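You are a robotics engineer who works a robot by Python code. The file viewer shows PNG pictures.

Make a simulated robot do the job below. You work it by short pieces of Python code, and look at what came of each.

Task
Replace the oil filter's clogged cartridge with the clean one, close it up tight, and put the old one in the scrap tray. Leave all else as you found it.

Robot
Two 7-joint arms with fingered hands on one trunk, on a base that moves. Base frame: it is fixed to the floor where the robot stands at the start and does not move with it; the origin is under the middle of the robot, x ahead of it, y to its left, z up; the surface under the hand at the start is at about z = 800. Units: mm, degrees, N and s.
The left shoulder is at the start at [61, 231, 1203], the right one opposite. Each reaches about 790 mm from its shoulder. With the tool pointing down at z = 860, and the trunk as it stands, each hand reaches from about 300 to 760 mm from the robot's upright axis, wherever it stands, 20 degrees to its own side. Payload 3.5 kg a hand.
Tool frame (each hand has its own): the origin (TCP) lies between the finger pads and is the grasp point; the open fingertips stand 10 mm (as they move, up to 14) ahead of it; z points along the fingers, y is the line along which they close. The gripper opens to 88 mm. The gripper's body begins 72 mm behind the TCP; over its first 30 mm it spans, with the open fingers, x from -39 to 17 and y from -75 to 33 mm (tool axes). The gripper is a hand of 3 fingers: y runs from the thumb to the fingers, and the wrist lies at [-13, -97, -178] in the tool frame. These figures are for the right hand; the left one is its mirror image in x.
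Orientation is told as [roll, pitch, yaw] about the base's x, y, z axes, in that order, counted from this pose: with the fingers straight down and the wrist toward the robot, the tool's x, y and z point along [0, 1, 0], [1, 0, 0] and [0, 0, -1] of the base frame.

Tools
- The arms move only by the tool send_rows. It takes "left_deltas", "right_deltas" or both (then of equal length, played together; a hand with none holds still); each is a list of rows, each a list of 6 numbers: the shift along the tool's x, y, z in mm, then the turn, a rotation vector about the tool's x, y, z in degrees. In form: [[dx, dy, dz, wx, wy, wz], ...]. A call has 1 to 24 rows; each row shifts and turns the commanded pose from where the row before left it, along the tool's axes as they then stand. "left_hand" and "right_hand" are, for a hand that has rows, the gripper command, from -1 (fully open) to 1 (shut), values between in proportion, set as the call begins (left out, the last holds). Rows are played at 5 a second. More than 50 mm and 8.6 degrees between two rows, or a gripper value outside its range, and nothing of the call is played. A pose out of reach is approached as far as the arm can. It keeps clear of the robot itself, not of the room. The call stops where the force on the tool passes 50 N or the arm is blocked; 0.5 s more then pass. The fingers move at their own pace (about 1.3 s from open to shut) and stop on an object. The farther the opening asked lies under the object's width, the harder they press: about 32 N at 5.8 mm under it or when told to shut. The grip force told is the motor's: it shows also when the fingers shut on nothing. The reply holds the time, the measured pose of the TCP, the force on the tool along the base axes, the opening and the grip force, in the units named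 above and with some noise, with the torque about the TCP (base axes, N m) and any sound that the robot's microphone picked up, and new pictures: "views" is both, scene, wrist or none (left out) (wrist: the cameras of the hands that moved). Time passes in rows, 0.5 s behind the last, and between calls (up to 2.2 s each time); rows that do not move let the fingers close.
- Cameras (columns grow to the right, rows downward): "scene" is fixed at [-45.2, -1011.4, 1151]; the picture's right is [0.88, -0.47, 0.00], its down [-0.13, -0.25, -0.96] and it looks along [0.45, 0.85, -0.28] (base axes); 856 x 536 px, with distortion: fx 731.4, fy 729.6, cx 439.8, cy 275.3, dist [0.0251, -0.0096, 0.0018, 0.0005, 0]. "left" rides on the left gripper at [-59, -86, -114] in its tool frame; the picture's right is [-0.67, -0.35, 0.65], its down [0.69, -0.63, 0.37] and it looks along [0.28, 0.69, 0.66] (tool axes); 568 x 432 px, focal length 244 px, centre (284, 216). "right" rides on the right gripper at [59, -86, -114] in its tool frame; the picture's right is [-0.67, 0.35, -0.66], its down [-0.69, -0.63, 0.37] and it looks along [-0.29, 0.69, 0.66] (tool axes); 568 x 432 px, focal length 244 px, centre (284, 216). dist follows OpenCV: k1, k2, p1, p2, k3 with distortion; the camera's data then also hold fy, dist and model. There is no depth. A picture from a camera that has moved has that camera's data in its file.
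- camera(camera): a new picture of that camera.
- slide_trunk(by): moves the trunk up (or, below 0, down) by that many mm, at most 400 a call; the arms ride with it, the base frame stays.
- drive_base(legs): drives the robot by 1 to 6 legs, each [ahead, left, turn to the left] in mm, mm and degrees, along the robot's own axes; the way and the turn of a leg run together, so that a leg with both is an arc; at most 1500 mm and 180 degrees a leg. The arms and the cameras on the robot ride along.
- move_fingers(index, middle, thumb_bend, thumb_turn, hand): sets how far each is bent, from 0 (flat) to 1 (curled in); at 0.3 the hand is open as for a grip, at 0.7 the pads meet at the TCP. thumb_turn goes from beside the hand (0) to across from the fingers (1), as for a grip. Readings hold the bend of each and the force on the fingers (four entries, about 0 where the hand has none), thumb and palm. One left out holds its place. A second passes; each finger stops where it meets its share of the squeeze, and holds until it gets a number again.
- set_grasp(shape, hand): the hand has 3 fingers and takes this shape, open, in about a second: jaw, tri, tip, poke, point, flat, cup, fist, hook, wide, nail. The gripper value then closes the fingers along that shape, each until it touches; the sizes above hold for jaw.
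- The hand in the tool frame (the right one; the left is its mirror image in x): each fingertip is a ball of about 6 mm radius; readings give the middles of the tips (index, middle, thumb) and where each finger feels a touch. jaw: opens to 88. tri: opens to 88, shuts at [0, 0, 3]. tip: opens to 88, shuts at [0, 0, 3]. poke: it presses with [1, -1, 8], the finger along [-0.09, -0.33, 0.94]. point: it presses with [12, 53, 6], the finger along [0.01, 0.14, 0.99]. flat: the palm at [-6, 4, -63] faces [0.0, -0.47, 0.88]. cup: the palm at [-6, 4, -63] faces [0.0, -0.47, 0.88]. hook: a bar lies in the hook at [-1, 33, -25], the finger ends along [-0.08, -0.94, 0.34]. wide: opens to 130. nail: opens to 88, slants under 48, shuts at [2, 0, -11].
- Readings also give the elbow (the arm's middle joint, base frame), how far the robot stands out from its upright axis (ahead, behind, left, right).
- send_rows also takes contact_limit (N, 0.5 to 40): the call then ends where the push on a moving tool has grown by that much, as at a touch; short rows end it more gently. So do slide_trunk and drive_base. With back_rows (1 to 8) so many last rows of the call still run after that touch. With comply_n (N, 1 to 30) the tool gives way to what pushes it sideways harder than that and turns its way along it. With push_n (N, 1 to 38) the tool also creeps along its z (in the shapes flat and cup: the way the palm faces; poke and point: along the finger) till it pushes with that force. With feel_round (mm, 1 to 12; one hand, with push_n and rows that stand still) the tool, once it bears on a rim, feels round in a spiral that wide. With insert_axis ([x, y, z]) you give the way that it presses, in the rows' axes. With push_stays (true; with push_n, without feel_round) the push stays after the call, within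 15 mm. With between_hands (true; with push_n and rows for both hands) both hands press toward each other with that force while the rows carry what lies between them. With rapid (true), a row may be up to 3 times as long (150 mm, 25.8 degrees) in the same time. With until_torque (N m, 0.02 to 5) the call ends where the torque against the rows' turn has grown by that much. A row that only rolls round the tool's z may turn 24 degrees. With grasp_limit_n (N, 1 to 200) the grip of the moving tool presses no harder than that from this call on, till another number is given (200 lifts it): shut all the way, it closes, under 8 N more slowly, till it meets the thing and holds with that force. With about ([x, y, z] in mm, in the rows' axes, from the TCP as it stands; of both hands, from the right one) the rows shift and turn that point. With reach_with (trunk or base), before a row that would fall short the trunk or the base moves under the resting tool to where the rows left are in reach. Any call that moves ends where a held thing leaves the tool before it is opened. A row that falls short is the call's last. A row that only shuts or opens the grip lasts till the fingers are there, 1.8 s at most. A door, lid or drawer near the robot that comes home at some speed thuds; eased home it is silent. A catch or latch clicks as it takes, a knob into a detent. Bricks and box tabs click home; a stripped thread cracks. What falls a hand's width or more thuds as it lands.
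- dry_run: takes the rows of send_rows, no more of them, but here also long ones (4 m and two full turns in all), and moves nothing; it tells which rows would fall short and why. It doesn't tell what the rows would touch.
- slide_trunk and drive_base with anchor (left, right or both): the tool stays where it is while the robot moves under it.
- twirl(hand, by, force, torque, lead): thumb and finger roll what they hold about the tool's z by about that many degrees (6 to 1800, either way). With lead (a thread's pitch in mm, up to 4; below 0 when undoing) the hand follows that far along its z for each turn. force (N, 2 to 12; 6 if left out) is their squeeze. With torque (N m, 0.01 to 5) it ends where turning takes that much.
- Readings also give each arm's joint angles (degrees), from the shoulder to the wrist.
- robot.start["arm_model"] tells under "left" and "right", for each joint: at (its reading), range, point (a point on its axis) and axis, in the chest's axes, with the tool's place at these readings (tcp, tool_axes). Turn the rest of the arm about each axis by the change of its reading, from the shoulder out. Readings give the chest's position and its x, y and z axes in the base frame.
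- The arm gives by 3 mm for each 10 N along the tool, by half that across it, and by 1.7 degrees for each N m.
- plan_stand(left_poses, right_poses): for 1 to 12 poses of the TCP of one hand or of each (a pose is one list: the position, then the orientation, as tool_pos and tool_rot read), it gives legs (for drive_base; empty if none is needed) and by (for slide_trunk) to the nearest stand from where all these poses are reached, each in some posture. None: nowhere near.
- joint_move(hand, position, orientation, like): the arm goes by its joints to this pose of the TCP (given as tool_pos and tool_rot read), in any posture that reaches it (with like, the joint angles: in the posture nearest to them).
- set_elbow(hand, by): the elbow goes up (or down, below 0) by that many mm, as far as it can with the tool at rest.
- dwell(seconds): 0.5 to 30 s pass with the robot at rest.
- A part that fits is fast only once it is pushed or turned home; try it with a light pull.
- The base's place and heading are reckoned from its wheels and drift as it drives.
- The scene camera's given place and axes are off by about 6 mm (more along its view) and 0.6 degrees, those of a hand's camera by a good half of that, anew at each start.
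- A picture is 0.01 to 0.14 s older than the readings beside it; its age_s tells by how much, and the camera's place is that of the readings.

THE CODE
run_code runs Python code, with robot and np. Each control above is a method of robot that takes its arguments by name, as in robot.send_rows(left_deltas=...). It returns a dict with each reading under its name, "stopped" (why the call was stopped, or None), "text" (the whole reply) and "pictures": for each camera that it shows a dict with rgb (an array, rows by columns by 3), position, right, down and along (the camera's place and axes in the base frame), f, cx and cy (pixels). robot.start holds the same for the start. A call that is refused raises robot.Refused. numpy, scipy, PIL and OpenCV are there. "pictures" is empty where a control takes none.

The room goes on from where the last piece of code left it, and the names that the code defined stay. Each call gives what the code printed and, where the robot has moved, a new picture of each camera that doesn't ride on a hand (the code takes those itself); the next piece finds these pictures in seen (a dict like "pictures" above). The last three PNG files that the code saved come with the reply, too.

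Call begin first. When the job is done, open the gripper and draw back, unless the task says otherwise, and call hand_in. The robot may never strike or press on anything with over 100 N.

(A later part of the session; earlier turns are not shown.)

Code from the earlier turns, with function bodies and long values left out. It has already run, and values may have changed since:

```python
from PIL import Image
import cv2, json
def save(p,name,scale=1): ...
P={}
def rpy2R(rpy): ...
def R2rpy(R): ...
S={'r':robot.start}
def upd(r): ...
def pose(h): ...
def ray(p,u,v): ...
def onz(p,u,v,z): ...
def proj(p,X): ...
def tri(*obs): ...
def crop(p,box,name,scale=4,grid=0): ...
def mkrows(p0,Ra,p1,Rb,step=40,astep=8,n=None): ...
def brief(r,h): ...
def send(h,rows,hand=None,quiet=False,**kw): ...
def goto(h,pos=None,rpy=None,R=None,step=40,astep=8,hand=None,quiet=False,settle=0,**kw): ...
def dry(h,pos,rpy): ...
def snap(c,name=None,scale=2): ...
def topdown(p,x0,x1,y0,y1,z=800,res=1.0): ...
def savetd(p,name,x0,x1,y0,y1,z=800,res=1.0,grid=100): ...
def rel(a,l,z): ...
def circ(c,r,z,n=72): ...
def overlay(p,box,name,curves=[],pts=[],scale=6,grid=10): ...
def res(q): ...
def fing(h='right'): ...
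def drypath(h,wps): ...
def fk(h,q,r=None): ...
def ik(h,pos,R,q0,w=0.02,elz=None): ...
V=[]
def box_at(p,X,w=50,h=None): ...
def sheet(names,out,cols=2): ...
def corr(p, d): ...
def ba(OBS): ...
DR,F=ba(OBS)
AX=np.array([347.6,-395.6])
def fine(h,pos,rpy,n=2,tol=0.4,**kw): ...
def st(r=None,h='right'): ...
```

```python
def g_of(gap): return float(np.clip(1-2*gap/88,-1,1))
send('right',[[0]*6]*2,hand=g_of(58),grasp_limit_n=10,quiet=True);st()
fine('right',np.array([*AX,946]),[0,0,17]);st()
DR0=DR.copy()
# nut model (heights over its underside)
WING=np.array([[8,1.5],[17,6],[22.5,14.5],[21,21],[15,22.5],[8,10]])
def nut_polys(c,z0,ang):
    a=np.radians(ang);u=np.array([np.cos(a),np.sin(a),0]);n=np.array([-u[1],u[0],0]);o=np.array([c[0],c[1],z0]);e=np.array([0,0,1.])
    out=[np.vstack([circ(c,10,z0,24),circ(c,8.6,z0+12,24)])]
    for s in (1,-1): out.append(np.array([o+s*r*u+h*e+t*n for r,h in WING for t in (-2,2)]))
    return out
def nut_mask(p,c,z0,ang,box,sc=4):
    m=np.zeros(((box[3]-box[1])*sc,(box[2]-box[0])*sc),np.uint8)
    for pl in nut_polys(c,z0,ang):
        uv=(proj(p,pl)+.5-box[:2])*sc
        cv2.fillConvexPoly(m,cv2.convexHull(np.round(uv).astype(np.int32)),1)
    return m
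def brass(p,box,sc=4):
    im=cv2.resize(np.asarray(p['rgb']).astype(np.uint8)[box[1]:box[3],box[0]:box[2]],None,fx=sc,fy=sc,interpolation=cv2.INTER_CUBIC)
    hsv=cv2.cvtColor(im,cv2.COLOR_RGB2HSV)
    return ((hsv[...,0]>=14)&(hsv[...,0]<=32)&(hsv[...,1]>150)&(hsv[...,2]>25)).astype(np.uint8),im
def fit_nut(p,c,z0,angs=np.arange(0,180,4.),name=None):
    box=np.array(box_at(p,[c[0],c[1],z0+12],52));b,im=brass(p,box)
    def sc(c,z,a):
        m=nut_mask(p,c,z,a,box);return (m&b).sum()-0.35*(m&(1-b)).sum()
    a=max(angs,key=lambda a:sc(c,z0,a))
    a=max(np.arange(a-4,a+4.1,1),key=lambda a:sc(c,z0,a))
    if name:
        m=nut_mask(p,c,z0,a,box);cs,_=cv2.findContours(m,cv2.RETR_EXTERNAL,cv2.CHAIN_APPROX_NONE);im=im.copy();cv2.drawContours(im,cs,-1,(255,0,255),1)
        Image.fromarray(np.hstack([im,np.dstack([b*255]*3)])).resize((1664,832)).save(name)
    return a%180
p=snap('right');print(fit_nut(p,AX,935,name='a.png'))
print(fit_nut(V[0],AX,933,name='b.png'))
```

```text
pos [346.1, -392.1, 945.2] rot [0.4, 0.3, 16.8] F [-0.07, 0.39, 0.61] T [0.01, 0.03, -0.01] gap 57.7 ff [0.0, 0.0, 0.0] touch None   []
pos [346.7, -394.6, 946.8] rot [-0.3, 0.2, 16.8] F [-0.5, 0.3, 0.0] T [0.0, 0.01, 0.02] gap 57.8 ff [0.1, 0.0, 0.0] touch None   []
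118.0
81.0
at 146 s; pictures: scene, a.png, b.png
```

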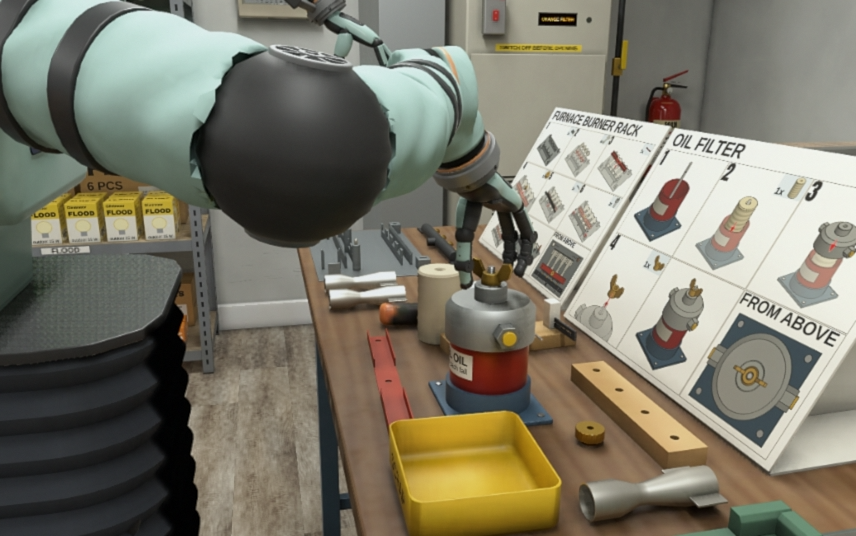

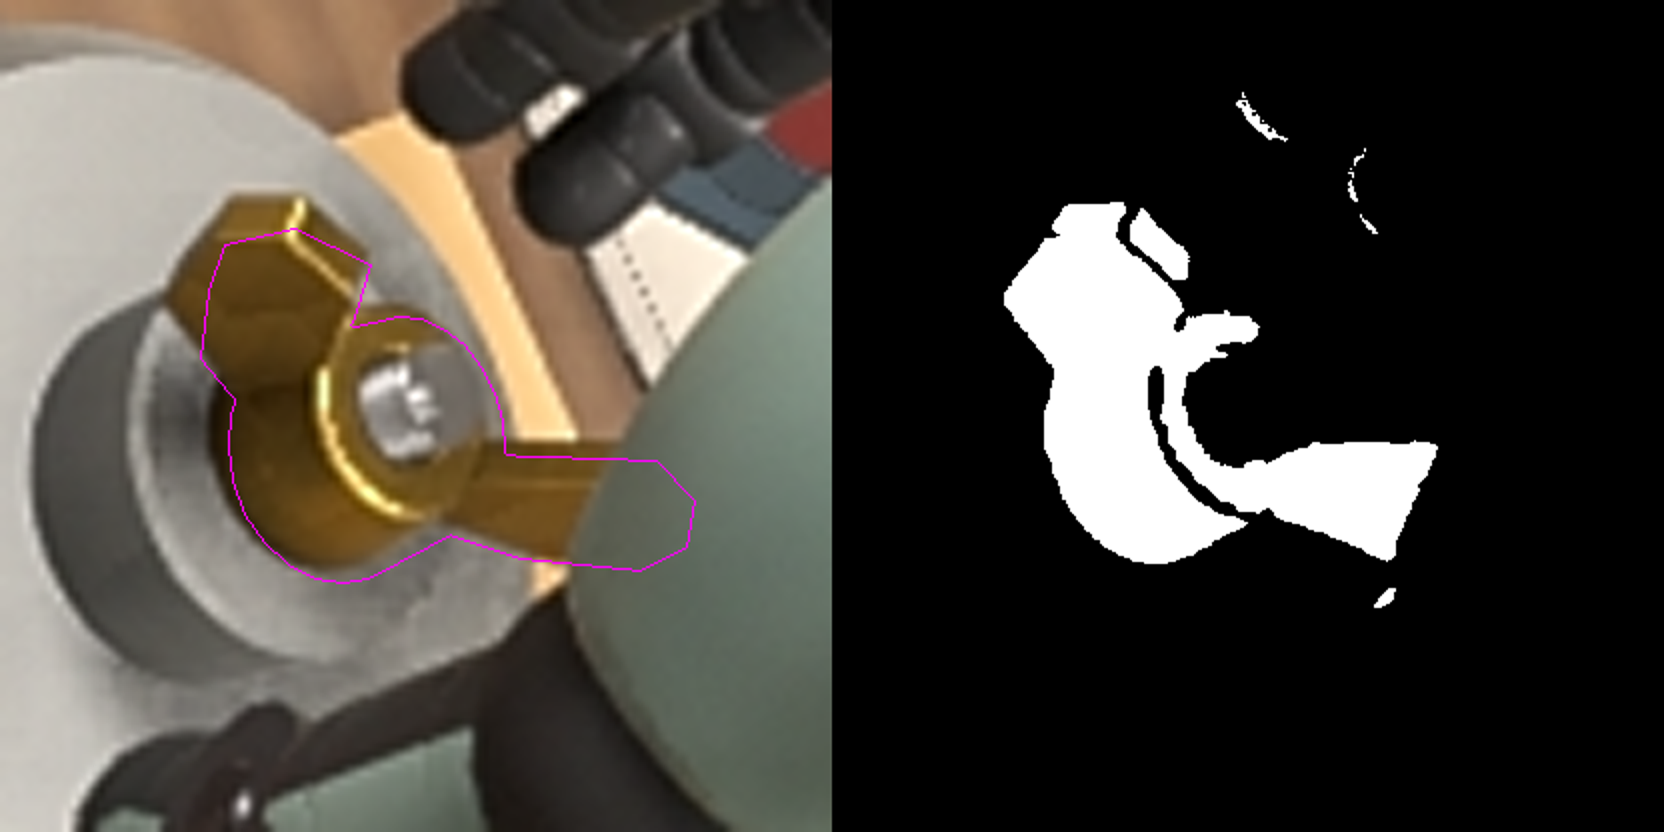

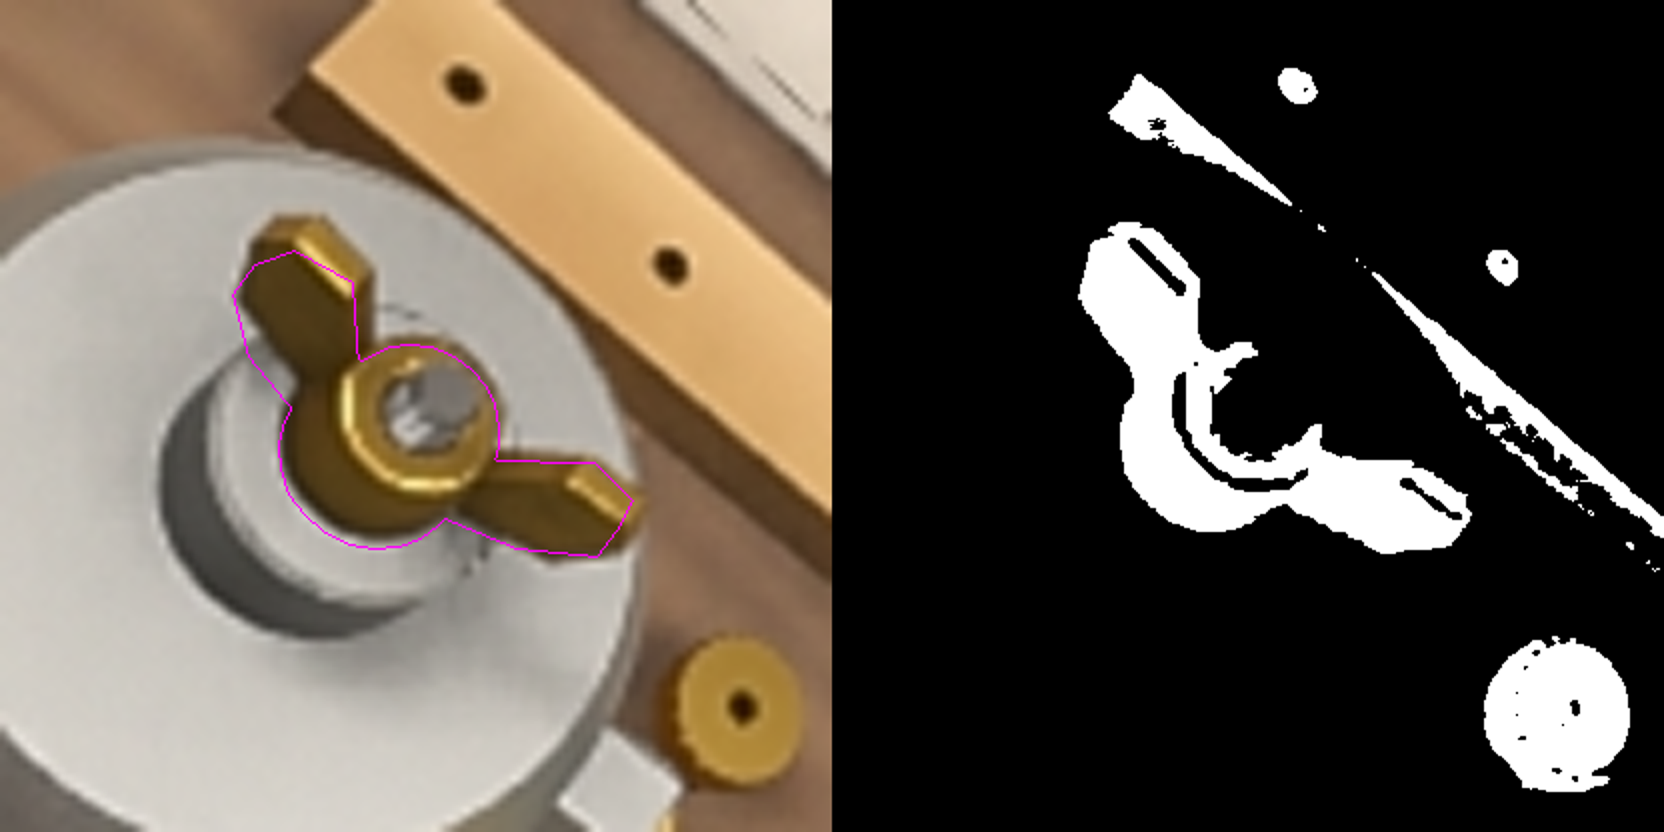

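```python
def yaw_now(h='right'): return S['r'][h+'_tool_rot'][2]
def spin(to,dz=0,step=7.6,h='right',**kw):
    d=to-yaw_now(h);n=max(1,int(np.ceil(abs(d)/step)))
    rows=[[0,0,-dz/n,0,0,-d/n]]*n
    for i in range(0,n,24):
        r=send(h,rows[i:i+24],quiet=True,**kw)
        if r['stopped']: break
    return r
fine('right',np.array([*AX,946]),[0,0,26]);st()
r=send('right',[[0]*6]*2,hand=g_of(26),quiet=True)
r=send('right',[[0]*6]*4,hand=1,grasp_limit_n=9,quiet=True);st()
r=spin(80,dz=0.2,until_torque=0.5);st()
r=spin(138,dz=0.2,until_torque=0.5);st();print(r['right_joint angles'],r['right_elbow'])
P['t2']=snap('right');P['s']=snap('scene')
crop(P['t2'],(220,200,330,310),'b.png',8,10)
crop(P['s'],(450,240,530,310),'a.png',10,10)
```

```text
pos [348.1, -395.4, 945.7] rot [0.0, -0.1, 26.5] F [-0.9, -0.3, 0.2] T [0.0, 0.02, -0.02] gap 57.8 ff [0.0, 0.1, 0.0] touch None   []
pos [347.8, -395.7, 945.7] rot [0.0, -0.1, 26.4] F [0.1, 0.34, 0.04] T [0.0, -0.01, -0.02] gap 14.8 ff [4.1, 3.6, 7.0] touch [[6.0, 7.9, 2.9], [-6.7, 7.5, 3.9], [-0.1, -8.9, 1.7]]   []
pos [348.5, -395.8, 946.7] rot [0.0, -0.3, 79.8] F [1.4, 0.8, -0.4] T [0.0, -0.01, -0.07] gap 13.6 ff [3.9, 4.1, 5.2] touch [[3.1, 9.0, 2.3], [-4.2, 8.9, 4.0], [0.5, -9.6, 2.1]]   []
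pos [348.3, -395.7, 946.7] rot [-0.1, 0.0, 138.0] F [0.5, 1.5, 0.6] T [0.05, 0.02, -0.06] gap 14.0 ff [4.2, 5.0, 6.3] touch [[3.9, 9.4, 3.5], [-4.6, 7.8, 3.9], [-0.2, -9.3, 2.6]]   []
[78.6, 30.8, -59.8, 59.2, 157.0, -130.1, -59.7] [156.3, -558.3, 1127.7]
at 155 s; pictures: scene, b.png, a.png
```

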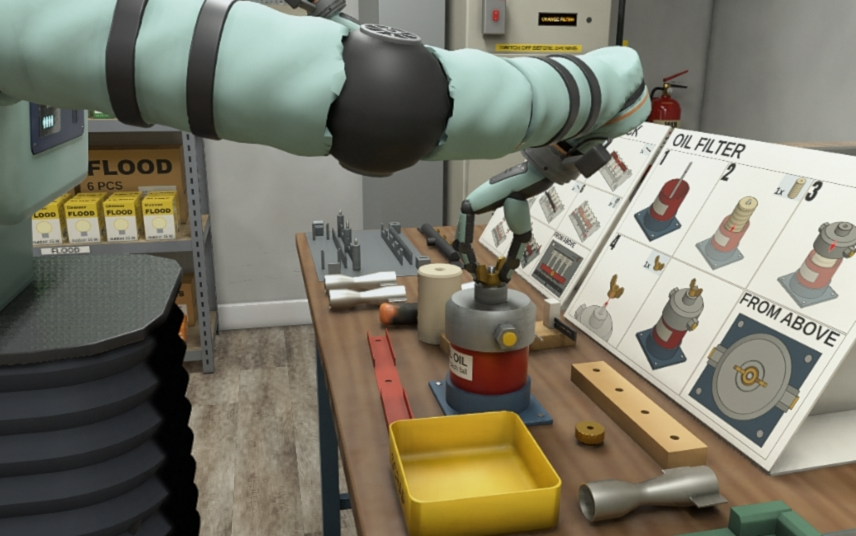

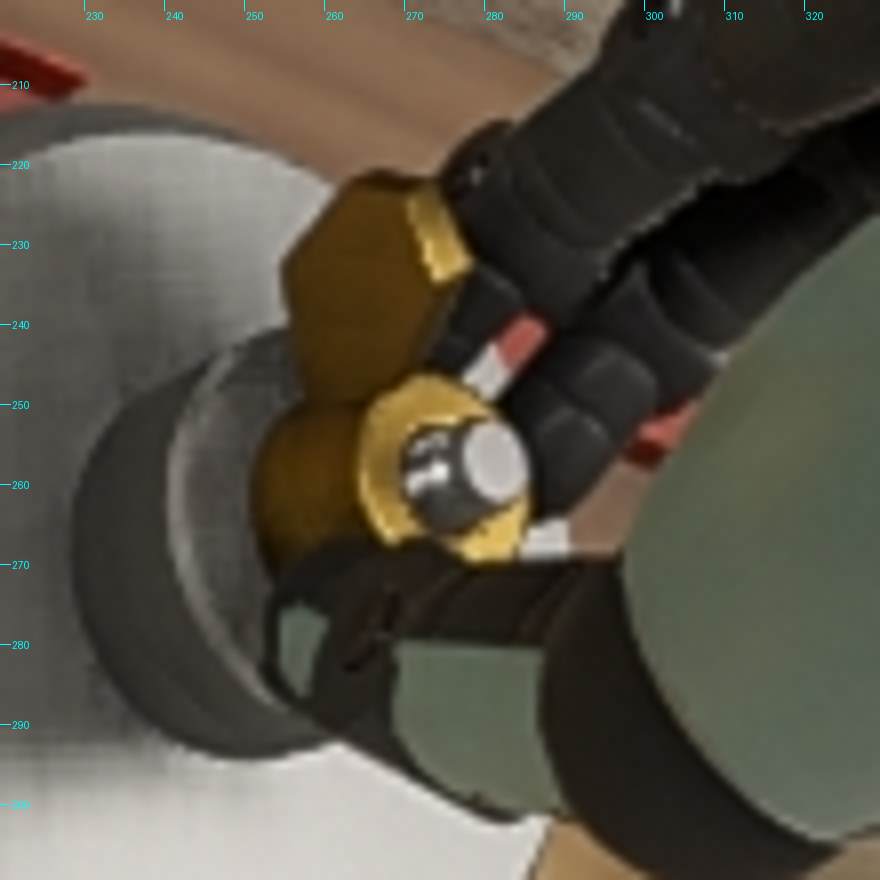

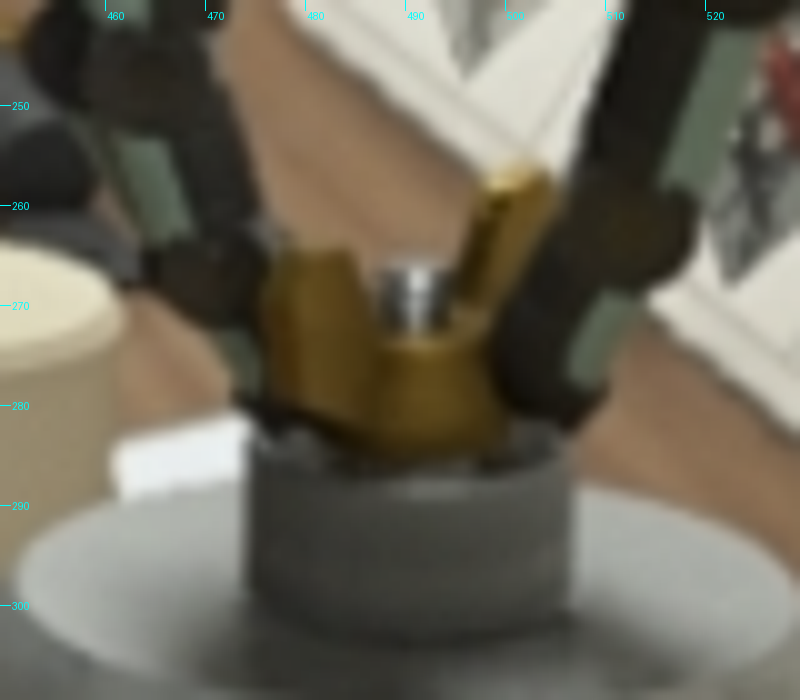

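```python
LOG=[]
def back_to(y,z):
    send('right',[[0]*6]*2,hand=g_of(60),quiet=True)
    r=spin(y,step=15)
    fine('right',np.array([*AX,z]),[0,0,y],tol=0.6)
    return r
def grip(f=9):
    send('right',[[0]*6],hand=g_of(26),quiet=True)
    return send('right',[[0]*6]*4,hand=1,grasp_limit_n=f,quiet=True)
def pull(d=1.5):
    r0=send('right',[[0]*6]*3,quiet=True)
    r=send('right',[[0,0,-d/2,0,0,0]]*2+[[0]*6]*4,quiet=True)
    print('  pull: Fz',r0['right_mean force'][2],'->',r['right_mean force'][2],'z',r0['right_tool_pos'][2],'->',r['right_tool_pos'][2])
    return r
ZN=946.0;SC=[]
def undo(dz=0.6):
    global ZN
    back_to(-40,ZN);st()
    p=snap('right');a=fit_nut(p,AX,ZN-11);SC.append(snap('scene'));LOG.append((ZN,a,p))
    print('wings',a,'ideal yaw',(a-90+90)%180-90)
    off=((a-90)-(-40)+90)%180-90
    if abs(off)>32: print('wings off by',off);return None
    grip();st()
    r=spin(140,dz=dz,until_torque=0.5);st()
    ZN+=dz
    return r
for i in range(2):
    r=undo()
    if r is None or r['stopped']: break
    r=pull();send('right',[[0,0,1.5,0,0,0]],quiet=True)
P['t2']=snap('right');P['s']=snap('scene')
for k,p in enumerate(SC[-2:]+[P['s']]): crop(p,(460,240,520,300),f'/tmp/t/{k}.bmp',10,10)
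crop(P['t2'],(220,200,340,320),'/tmp/t/3.bmp',5,10)
sheet([f'/tmp/t/{k}.bmp' for k in range(4)],'b.png')
```

```text
pos [347.9, -393.9, 945.9] rot [-0.2, 0.2, -40.4] F [-0.7, 0.4, 0.1] T [-0.01, 0.01, -0.02] gap 58.9 ff [0.0, 0.0, 0.0] touch None   []
wings 23.0 ideal yaw -67.0
pos [347.6, -393.9, 945.6] rot [-0.2, 0.2, -40.4] F [0.09, -0.48, -0.15] T [-0.02, -0.02, -0.05] gap 14.3 ff [3.9, 3.1, 7.3] touch [[6.5, 8.1, 3.0], [-4.6, 8.4, 2.9], [-0.3, -9.1, 1.5]]   []
pos [348.9, -395.8, 947.0] rot [-0.4, -0.2, 140.0] F [-0.3, -2.6, 2.2] T [-0.02, 0.02, -0.03] gap 13.8 ff [5.6, 4.1, 7.9] touch [[7.1, 7.8, 2.8], [-4.4, 9.0, 4.7], [-0.6, -8.7, 2.2]]   []
  pull: Fz 1.15 -> -0.62 z 946.8 -> 947.5
pos [348.1, -394.7, 945.6] rot [0.0, 0.1, -40.0] F [0.1, -0.2, -0.3] T [-0.03, -0.03, 0.01] gap 58.5 ff [0.0, 0.0, 0.1] touch None   []
wings 30.0 ideal yaw -60.0
pos [348.1, -394.9, 945.5] rot [0.0, 0.1, -40.1] F [0.31, -0.62, 0.1] T [-0.02, -0.03, -0.03] gap 11.6 ff [4.2, 3.6, 6.1] touch [[7.0, 7.8, 4.0], [-4.9, 9.6, 2.9], [-0.6, -8.6, 2.5]]   []
pos [348.5, -395.7, 947.2] rot [-0.2, -0.4, 140.0] F [1.1, -2.1, 0.7] T [-0.02, 0.0, -0.05] gap 10.9 ff [4.9, 2.9, 8.9] touch [[7.4, 8.2, 3.1], [-5.1, 6.7, 2.2], [-0.1, -8.3, 2.9]]   []
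  pull: Fz 0.51 -> -2.69 z 947.0 -> 947.5
at 190 s; pictures: scene, b.png
```

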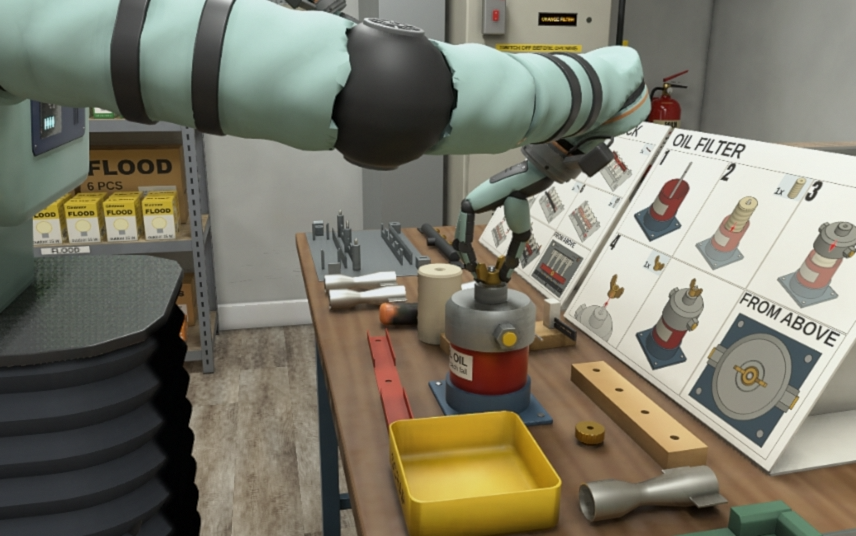

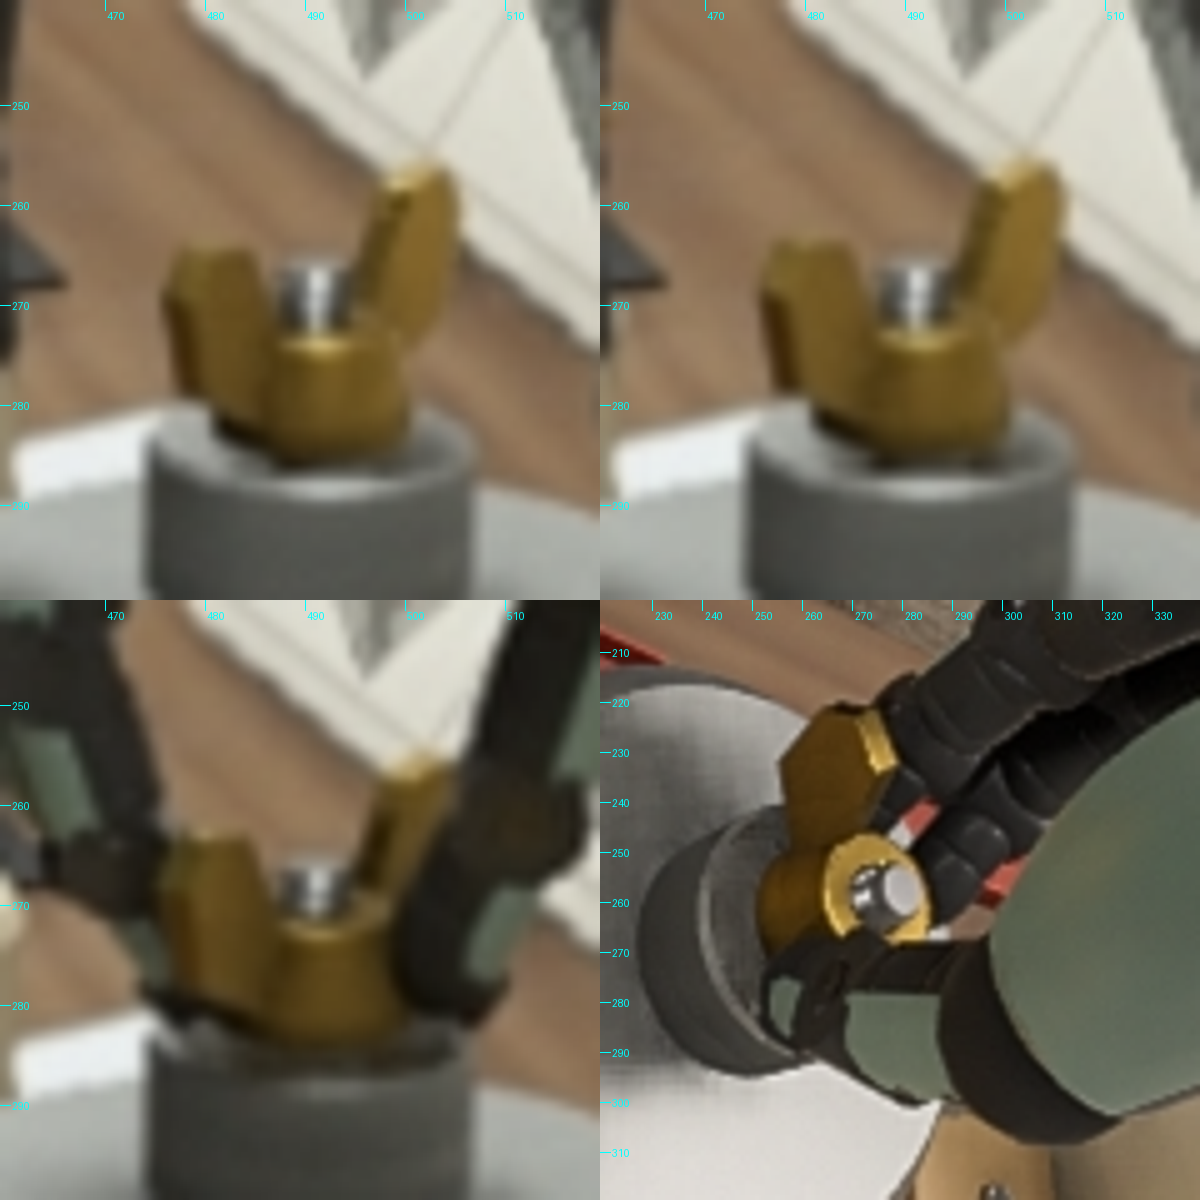

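```python
def nut_v(p):
    box=np.array((468,225,512,292));b,im=brass(p,box,8)
    n,lab,stt,cen=cv2.connectedComponentsWithStats(b);big=[i for i in range(1,n) if stt[i,4]>1500]
    ys,xs=np.nonzero(np.isin(lab,big))
    left=xs<(486-468)*8
    return round(float(np.percentile(ys[left],2)/8+225),2)
print([nut_v(p) for p in SC])
V0=nut_v(SC[0])
def undo_loop(n):
    global ZN
    for i in range(n):
        back_to(-40,ZN)
        p=snap('right');s=snap('scene');SC.append(s);rise=0.4+(V0-nut_v(s))*1.09
        a=fit_nut(p,AX,935+rise);LOG.append((ZN,a,p))
        print(len(SC),'wings',a,'rise',round(rise,2),'ZN',round(ZN,1))
        off=((a-90)+40+90)%180-90
        if abs(off)>32: print('wings off by',off);return 'wings'
        if abs(945+rise-ZN)>2.5: print('height mismatch');return 'height'
        grip()
        r=spin(140,dz=0.7,until_torque=0.5);st()
        ZN=max(946,945.0+rise+0.65)
        if r['stopped']: return 'stop'
        r0=S['r'];z0=r0['right_tool_pos'][2]
        r=pull(2.5)
        if r['right_mean force'][2]>-1.0:
            r=pull(1.5)
            if r['right_mean force'][2]>-1.0: return 'free'
            send('right',[[0,0,1.5,0,0,0]],quiet=True)
        send('right',[[0,0,2.5,0,0,0]],quiet=True)
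print(undo_loop(5))
def show():
    P['t2']=snap('right');P['s']=snap('scene')
    for k,p in enumerate(SC[-2:]+[P['s']]): crop(p,(460,230,520,300),f'/tmp/t/{k}.bmp',9,10)
    crop(P['t2'],(220,200,340,320),'/tmp/t/3.bmp',5,10)
    sheet([f'/tmp/t/{k}.bmp' for k in range(4)],'b.png')
show()
```

```text
[266.0, 265.38]
3 wings 31.0 rise 1.76 ZN 947.2
pos [346.9, -396.0, 946.8] rot [-0.7, -0.6, 139.9] F [1.1, -3.4, 1.3] T [0.0, -0.01, -0.05] gap 13.8 ff [4.6, 2.8, 9.0] touch [[5.9, 8.1, 3.0], [-4.6, 7.7, 2.7], [0.2, -8.9, 2.5]]   []
  pull: Fz 1.06 -> -2.77 z 946.9 -> 947.0
4 wings 24.0 rise 2.71 ZN 947.4
pos [349.1, -397.5, 946.0] rot [-0.5, -0.4, 140.2] F [1.7, -0.9, -0.1] T [-0.01, 0.0, -0.04] gap 12.8 ff [4.0, 4.0, 8.5] touch [[6.6, 8.3, 2.7], [-4.7, 7.6, 2.6], [-0.7, -7.9, 1.2]]   []
  pull: Fz 1.06 -> -3.27 z 945.9 -> 947.0
5 wings 30.0 rise 3.26 ZN 948.4
pos [348.4, -396.2, 948.0] rot [-0.3, -0.1, 140.3] F [-0.3, 0.9, 1.3] T [0.0, 0.02, -0.03] gap 13.5 ff [5.8, 3.9, 6.4] touch [[7.5, 7.2, 3.3], [-3.9, 8.9, 3.2], [-1.1, -8.9, 2.1]]   []
  pull: Fz 1.2 -> -3.07 z 948.0 -> 949.4
6 wings 22.0 rise 3.8 ZN 948.9
pos [347.4, -395.0, 949.7] rot [-0.5, -0.5, 140.0] F [4.0, -2.1, 1.7] T [-0.01, 0.0, -0.01] gap 12.9 ff [4.2, 2.4, 9.2] touch [[7.6, 6.8, 3.1], [-5.2, 8.2, 2.7], [0.2, -9.9, 2.2]]   []
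  pull: Fz 1.28 -> -2.16 z 949.6 -> 950.9
7 wings 27.0 rise 4.63 ZN 949.5
pos [349.4, -395.8, 950.3] rot [-0.1, -0.2, 140.1] F [2.8, 2.0, 1.0] T [0.02, 0.01, -0.04] gap 8.9 ff [7.2, 5.3, 9.3] touch [[7.2, 6.9, 4.2], [-4.4, 9.1, 2.6], [0.5, -8.8, 3.6]]   []
  pull: Fz 1.02 -> -2.87 z 950.2 -> 950.8
None
at 277 s; pictures: scene, b.png
```

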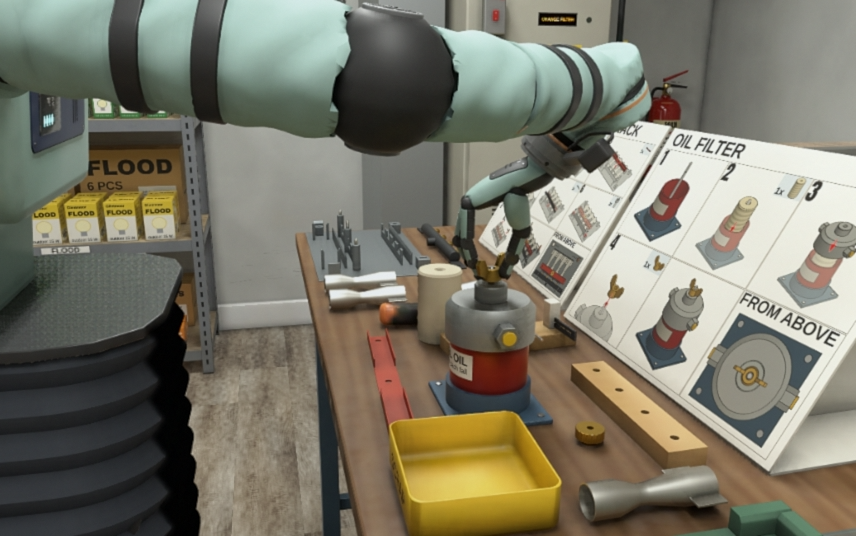

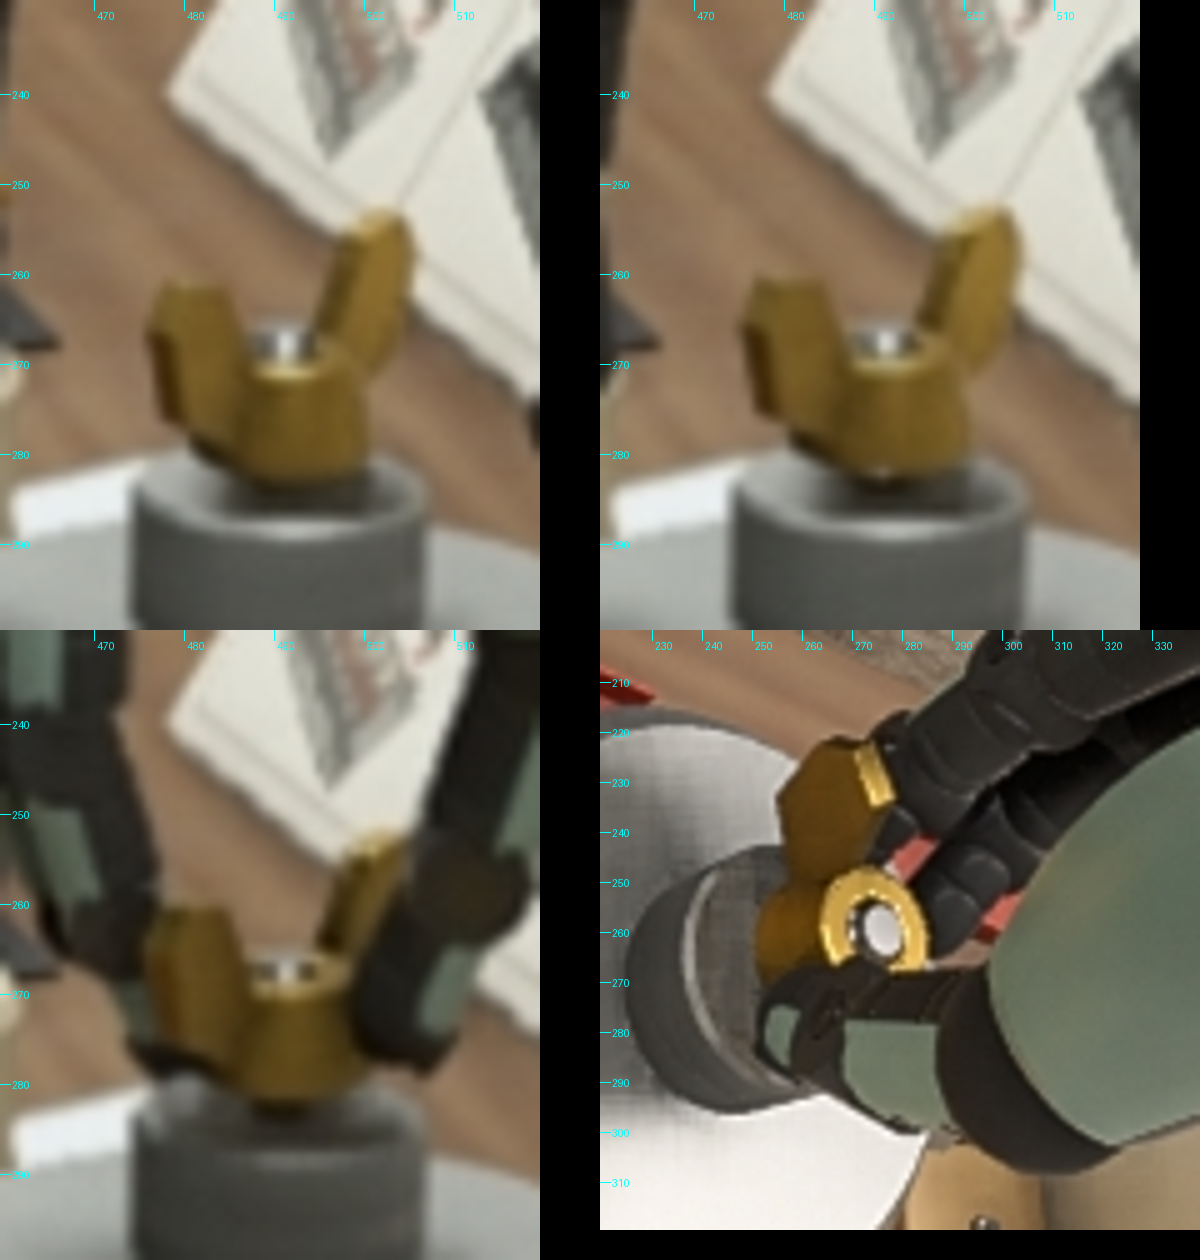

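```python
print(undo_loop(6));print(S['r']['right_joint angles'],S['r']['right_elbow']);show()
```

```text
8 wings 31.0 rise 5.17 ZN 950.3
pos [347.2, -394.6, 950.1] rot [0.0, -0.1, 139.8] F [1.6, -2.2, 0.7] T [-0.03, -0.01, 0.02] gap 8.8 ff [5.2, 4.3, 10.4] touch [[5.7, 6.1, 2.9], [-4.9, 6.7, 4.3], [0.3, -10.4, 2.8]]   []
  pull: Fz 1.26 -> -0.97 z 950.1 -> 951.6
  pull: Fz -1.02 -> -1.51 z 951.6 -> 953.5
9 wings 30.0 rise 5.17 ZN 950.8
pos [349.4, -396.6, 950.8] rot [-0.1, -0.1, 140.2] F [1.8, 2.4, 0.0] T [0.04, -0.02, -0.01] gap 13.5 ff [2.7, 4.7, 5.4] touch [[4.2, 9.6, 3.1], [-4.6, 9.2, 3.5], [0.7, -8.0, 2.0]]   []
  pull: Fz -0.13 -> -0.69 z 951.0 -> 952.3
  pull: Fz -0.64 -> -0.44 z 952.3 -> 954.5
free
[82.6, 31.8, -66.7, 58.3, 161.2, -127.6, -64.3] [163.9, -555.1, 1149.3]
at 316 s; pictures: scene, b.png
```

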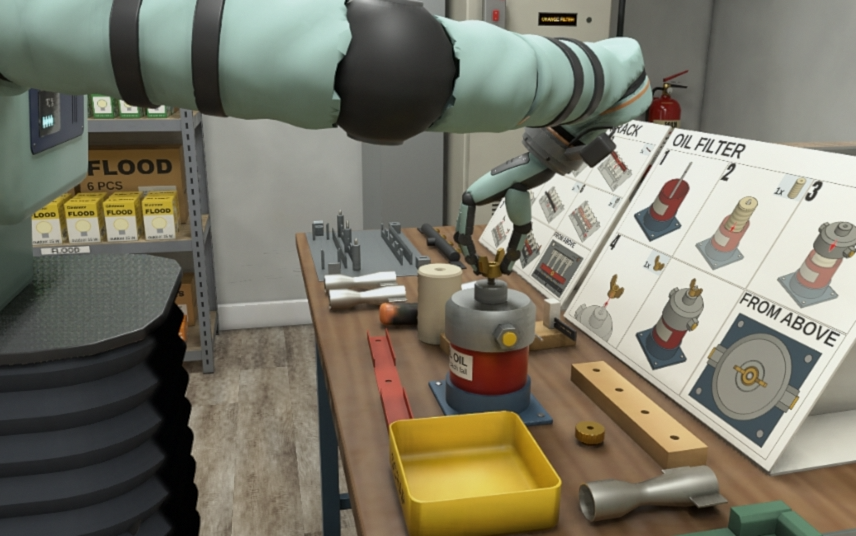

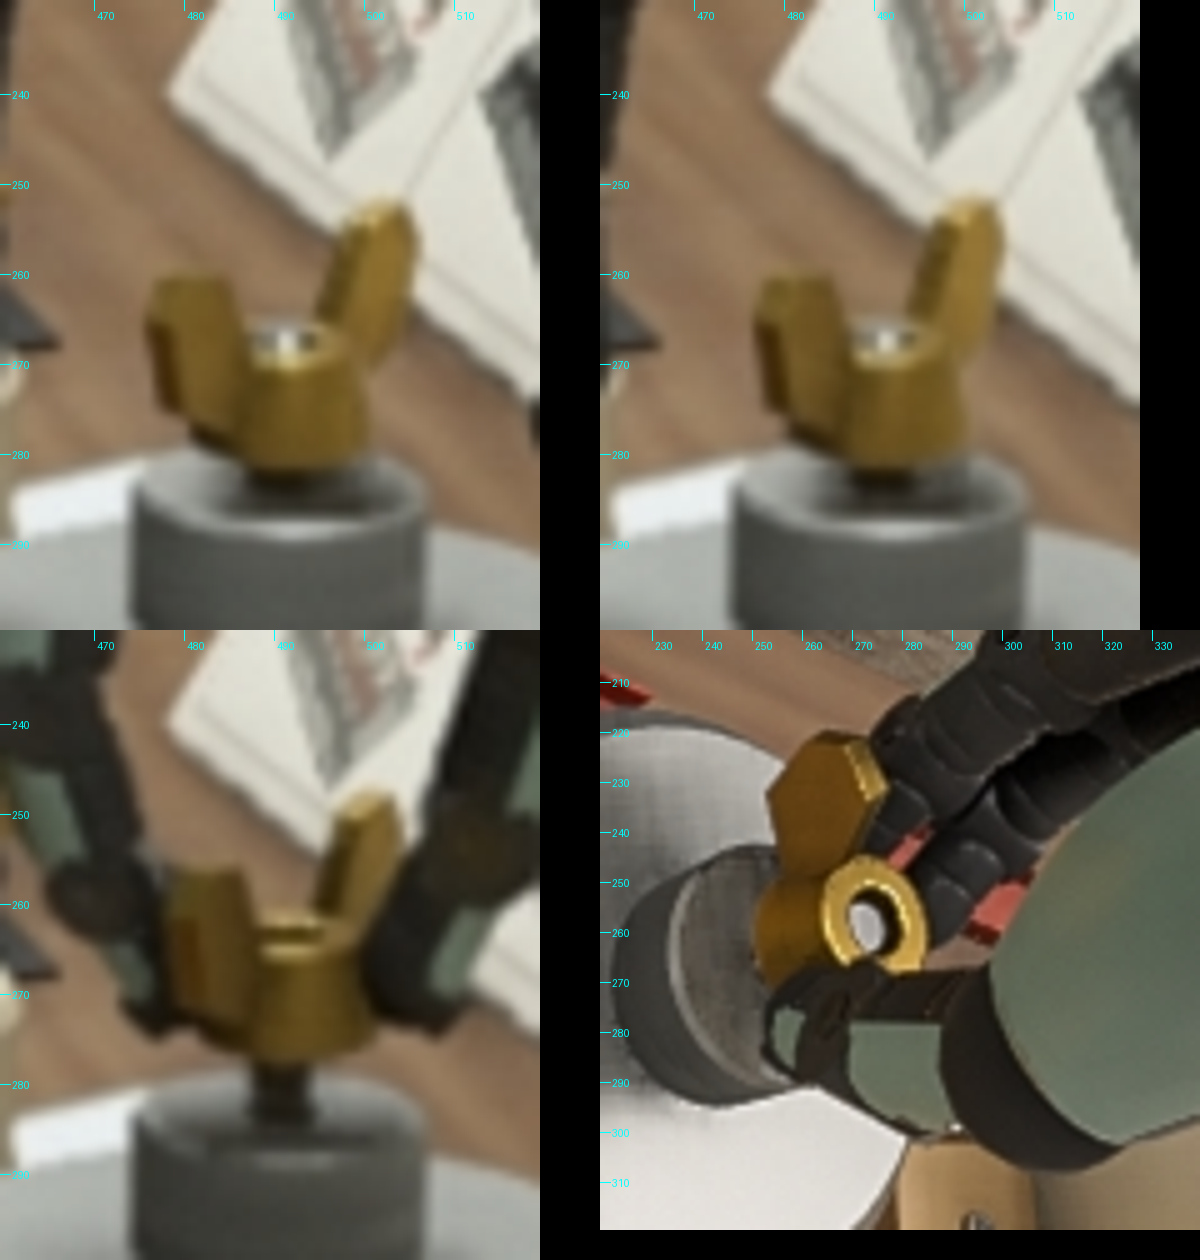

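```python
r=send('right',[[0,0,-2,0,0,0]]*8+[[0]*6]*2,quiet=True,contact_limit=4);st()
P['n1']=snap('right');P['s']=snap('scene')
crop(P['s'],(460,220,520,300),'/tmp/t/0.bmp',9,10);crop(P['n1'],(200,200,340,320),'/tmp/t/1.bmp',6,10)
if not r['stopped']:
    r=send('right',[[0,0,-10,0,0,0]]*3,quiet=True);st()
    spin(0,step=8);st()
    goto('right',[325,-280,1000],[0,0,0],step=20,quiet=True)
    goto('right',[325,-280,870],[0,0,0],step=20,quiet=True,contact_limit=5);st();print(S['r']['right_elbow'])
    P['n2']=snap('right')
    overlay(P['n2'],(60,130,400,432),'a.png',[circ((325,-280),23,803),circ((325,-280),10,803)],[],3,20)
sheet([f'/tmp/t/{k}.bmp' for k in range(2)],'b.png')
```

```text
pos [348.7, -397.7, 969.8] rot [0.0, 0.0, 140.2] F [-0.16, 0.04, 0.02] T [0.0, -0.01, 0.03] gap 11.0 ff [5.5, 6.1, 8.1] touch [[5.7, 10.1, 3.1], [-3.9, 9.1, 4.9], [-0.6, -6.8, 2.4]]   []
pos [350.3, -396.7, 991.0] rot [0.0, 0.0, 139.7] F [-0.5, -0.6, -1.5] T [0.0, 0.0, 0.0] gap 10.8 ff [5.4, 5.8, 8.1] touch [[5.3, 10.1, 3.6], [-3.9, 9.0, 4.5], [0.1, -8.0, 2.7]]   ['right hand out of reach, approached as far as the arm can: row 3 (row 3: joint 5 at its end (1 is at the shoulder); short by 9.0 mm and 0.0 degrees)']
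pos [350.4, -397.0, 991.2] rot [-0.1, -0.2, 0.3] F [-0.4, -0.1, -1.2] T [0.0, -0.01, -0.02] gap 10.5 ff [3.2, 3.4, 5.8] touch [[5.2, 10.1, 2.9], [-4.0, 8.4, 3.3], [0.5, -7.6, 3.1]]   []
pos [324.0, -280.1, 869.1] rot [0.0, -0.2, -0.1] F [0.7, 0.1, -1.4] T [0.01, 0.0, -0.01] gap 11.7 ff [3.8, 4.3, 5.6] touch [[4.0, 8.6, 3.2], [-5.2, 8.3, 2.9], [-1.3, -8.4, 3.2]]   []
[117.1, -561.1, 1045.1]
at 330 s; pictures: scene, a.png, b.png
```

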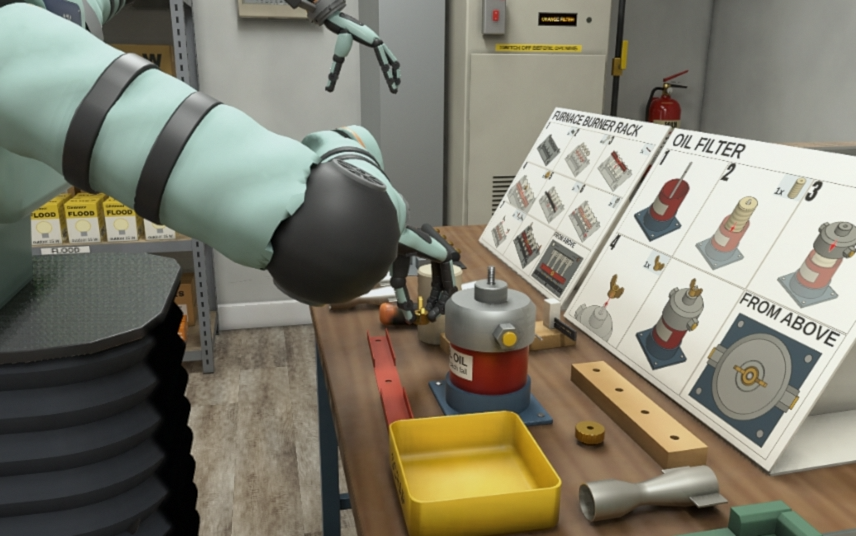

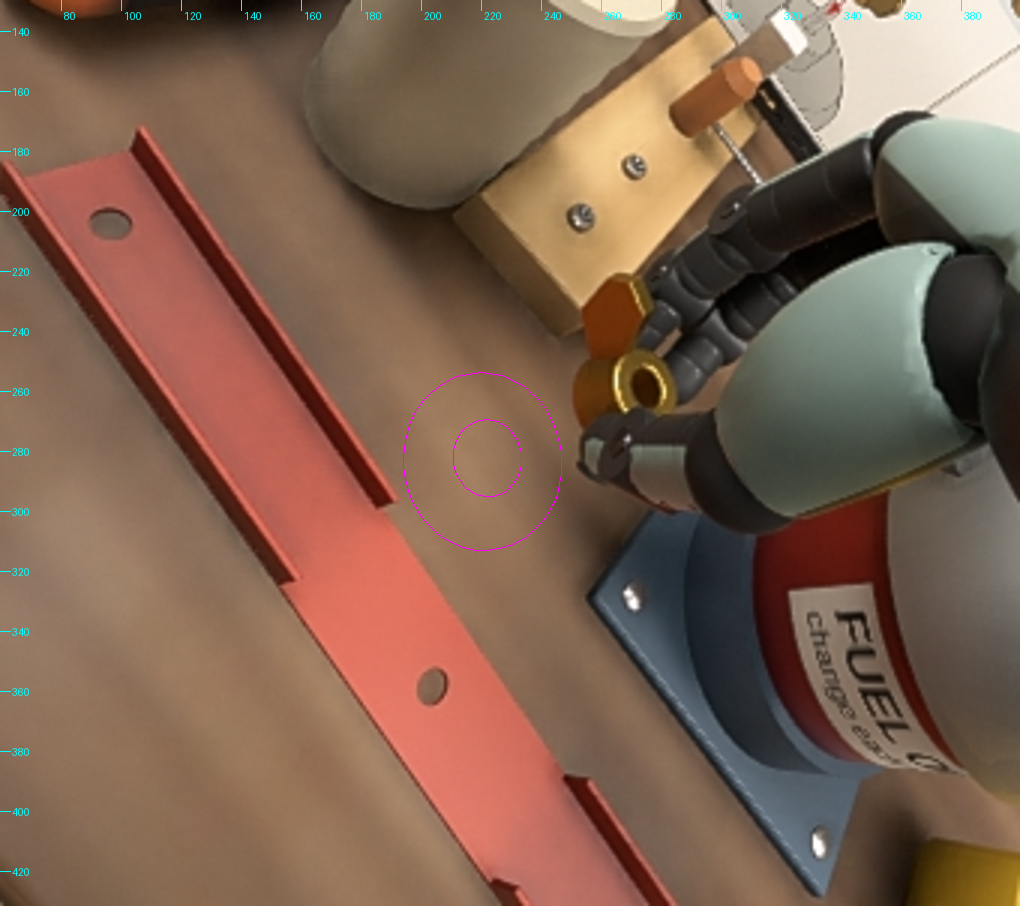

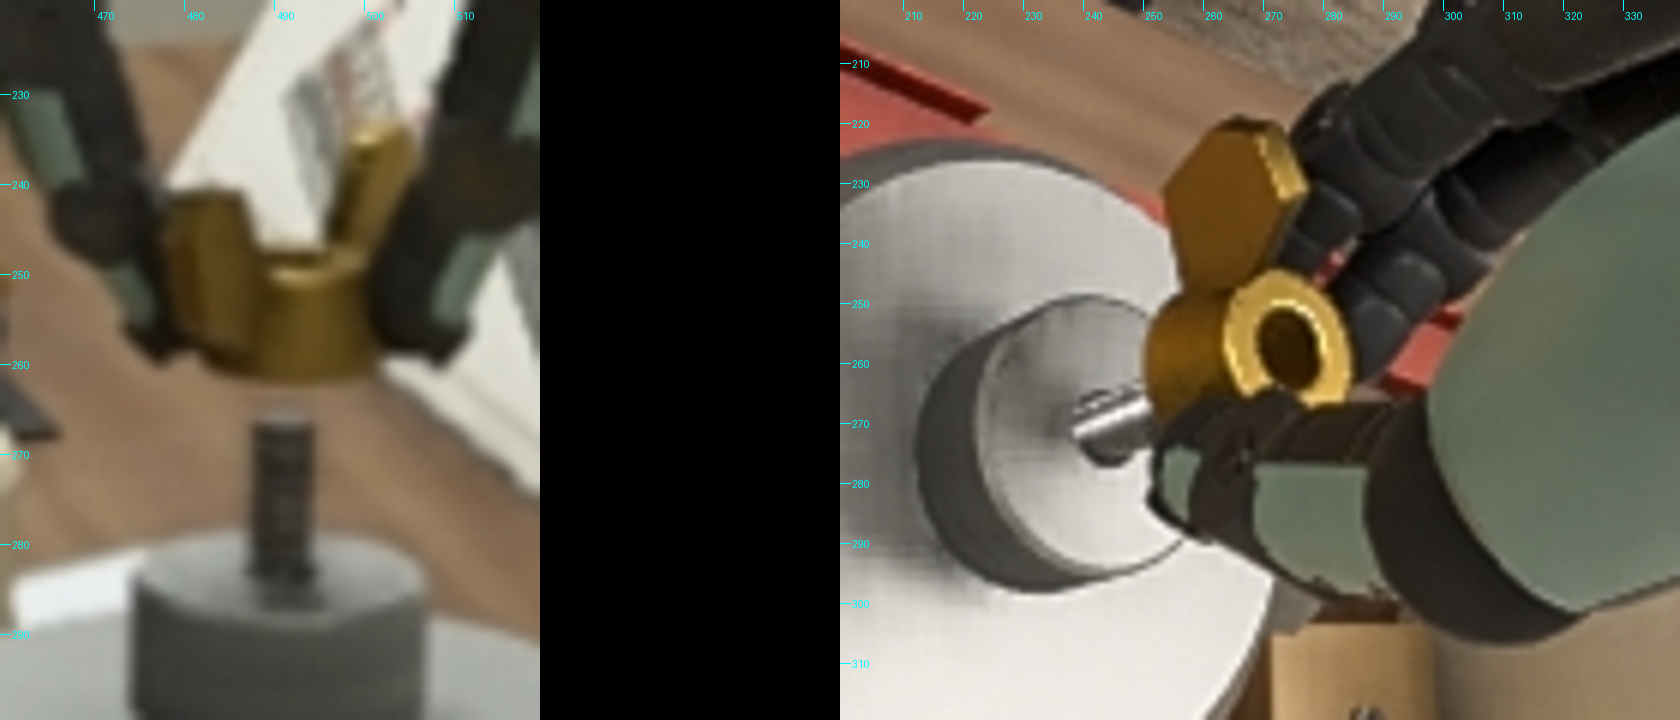

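```python
r=goto('right',[330,-274,830],[0,0,0],step=8,quiet=True,contact_limit=4);st()
if not r['stopped']:
    r=send('right',[[0,0,1.5,0,0,0]]*20,quiet=True,contact_limit=2.5);st()
    r=send('right',[[0,0,0.7,0,0,0]]+[[0]*6]*3,quiet=True);st()
P['n3']=snap('right');P['s']=snap('scene')
crop(P['n3'],(160,160,400,400),'a.png',4,20);crop(P['s'],(360,280,500,410),'b.png',6,20)
```

```text
pos [330.8, -274.2, 830.6] rot [-0.1, 0.0, 0.1] F [0.0, 0.8, -0.1] T [0.0, 0.0, -0.03] gap 11.0 ff [3.3, 3.3, 5.0] touch [[4.9, 10.3, 2.7], [-4.4, 8.3, 3.1], [0.4, -7.8, 2.1]]   []
right t 336.1 stop: stopped in row 16 (right hand): the force on the tool changed by as much as was asked; the commanded pose now lies on the row's line, as far along as the tool got tool_pos=[330.8, -274.6, 810.6] tool_rot=[-0.1, 0.0, 0.1] ft_force=[0.1, -0.2, 0.3] wrist_torque=[0.02, -0.01, 0.02] finger_gap=12.7 grip_force=7.8
   extra {'right_touch': [[4.0, 9.9, 2.6], [-4.0, 7.6, 3.8], [-0.4, -8.8, 3.2]], "right joints allow a turn about the tool's z of": [70.0, -60.0], 'stopped in row 16 (right hand)': "the force on the tool changed by as much as was asked; the commanded pose now lies on the row's line, as far along as the tool got"}
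pos [330.8, -274.6, 810.6] rot [-0.1, 0.0, 0.1] F [0.1, -0.2, 0.3] T [0.02, -0.01, 0.02] gap 12.7 ff [5.1, 5.1, 7.0] touch [[4.0, 9.9, 2.6], [-4.0, 7.6, 3.8], [-0.4, -8.8, 3.2]] STOP stopped in row 16 (right hand): the force on the tool changed by as much as was asked; the commanded pose now lies on the row's line, as far along as the tool got []
pos [330.4, -274.5, 810.5] rot [-0.1, 0.0, 0.1] F [0.17, -0.15, 0.85] T [-0.03, 0.0, -0.04] gap 12.0 ff [3.5, 3.9, 5.2] touch [[4.7, 9.4, 2.6], [-4.3, 7.6, 3.4], [-0.3, -8.0, 2.4]]   []
at 337 s; pictures: scene, a.png, b.png
```

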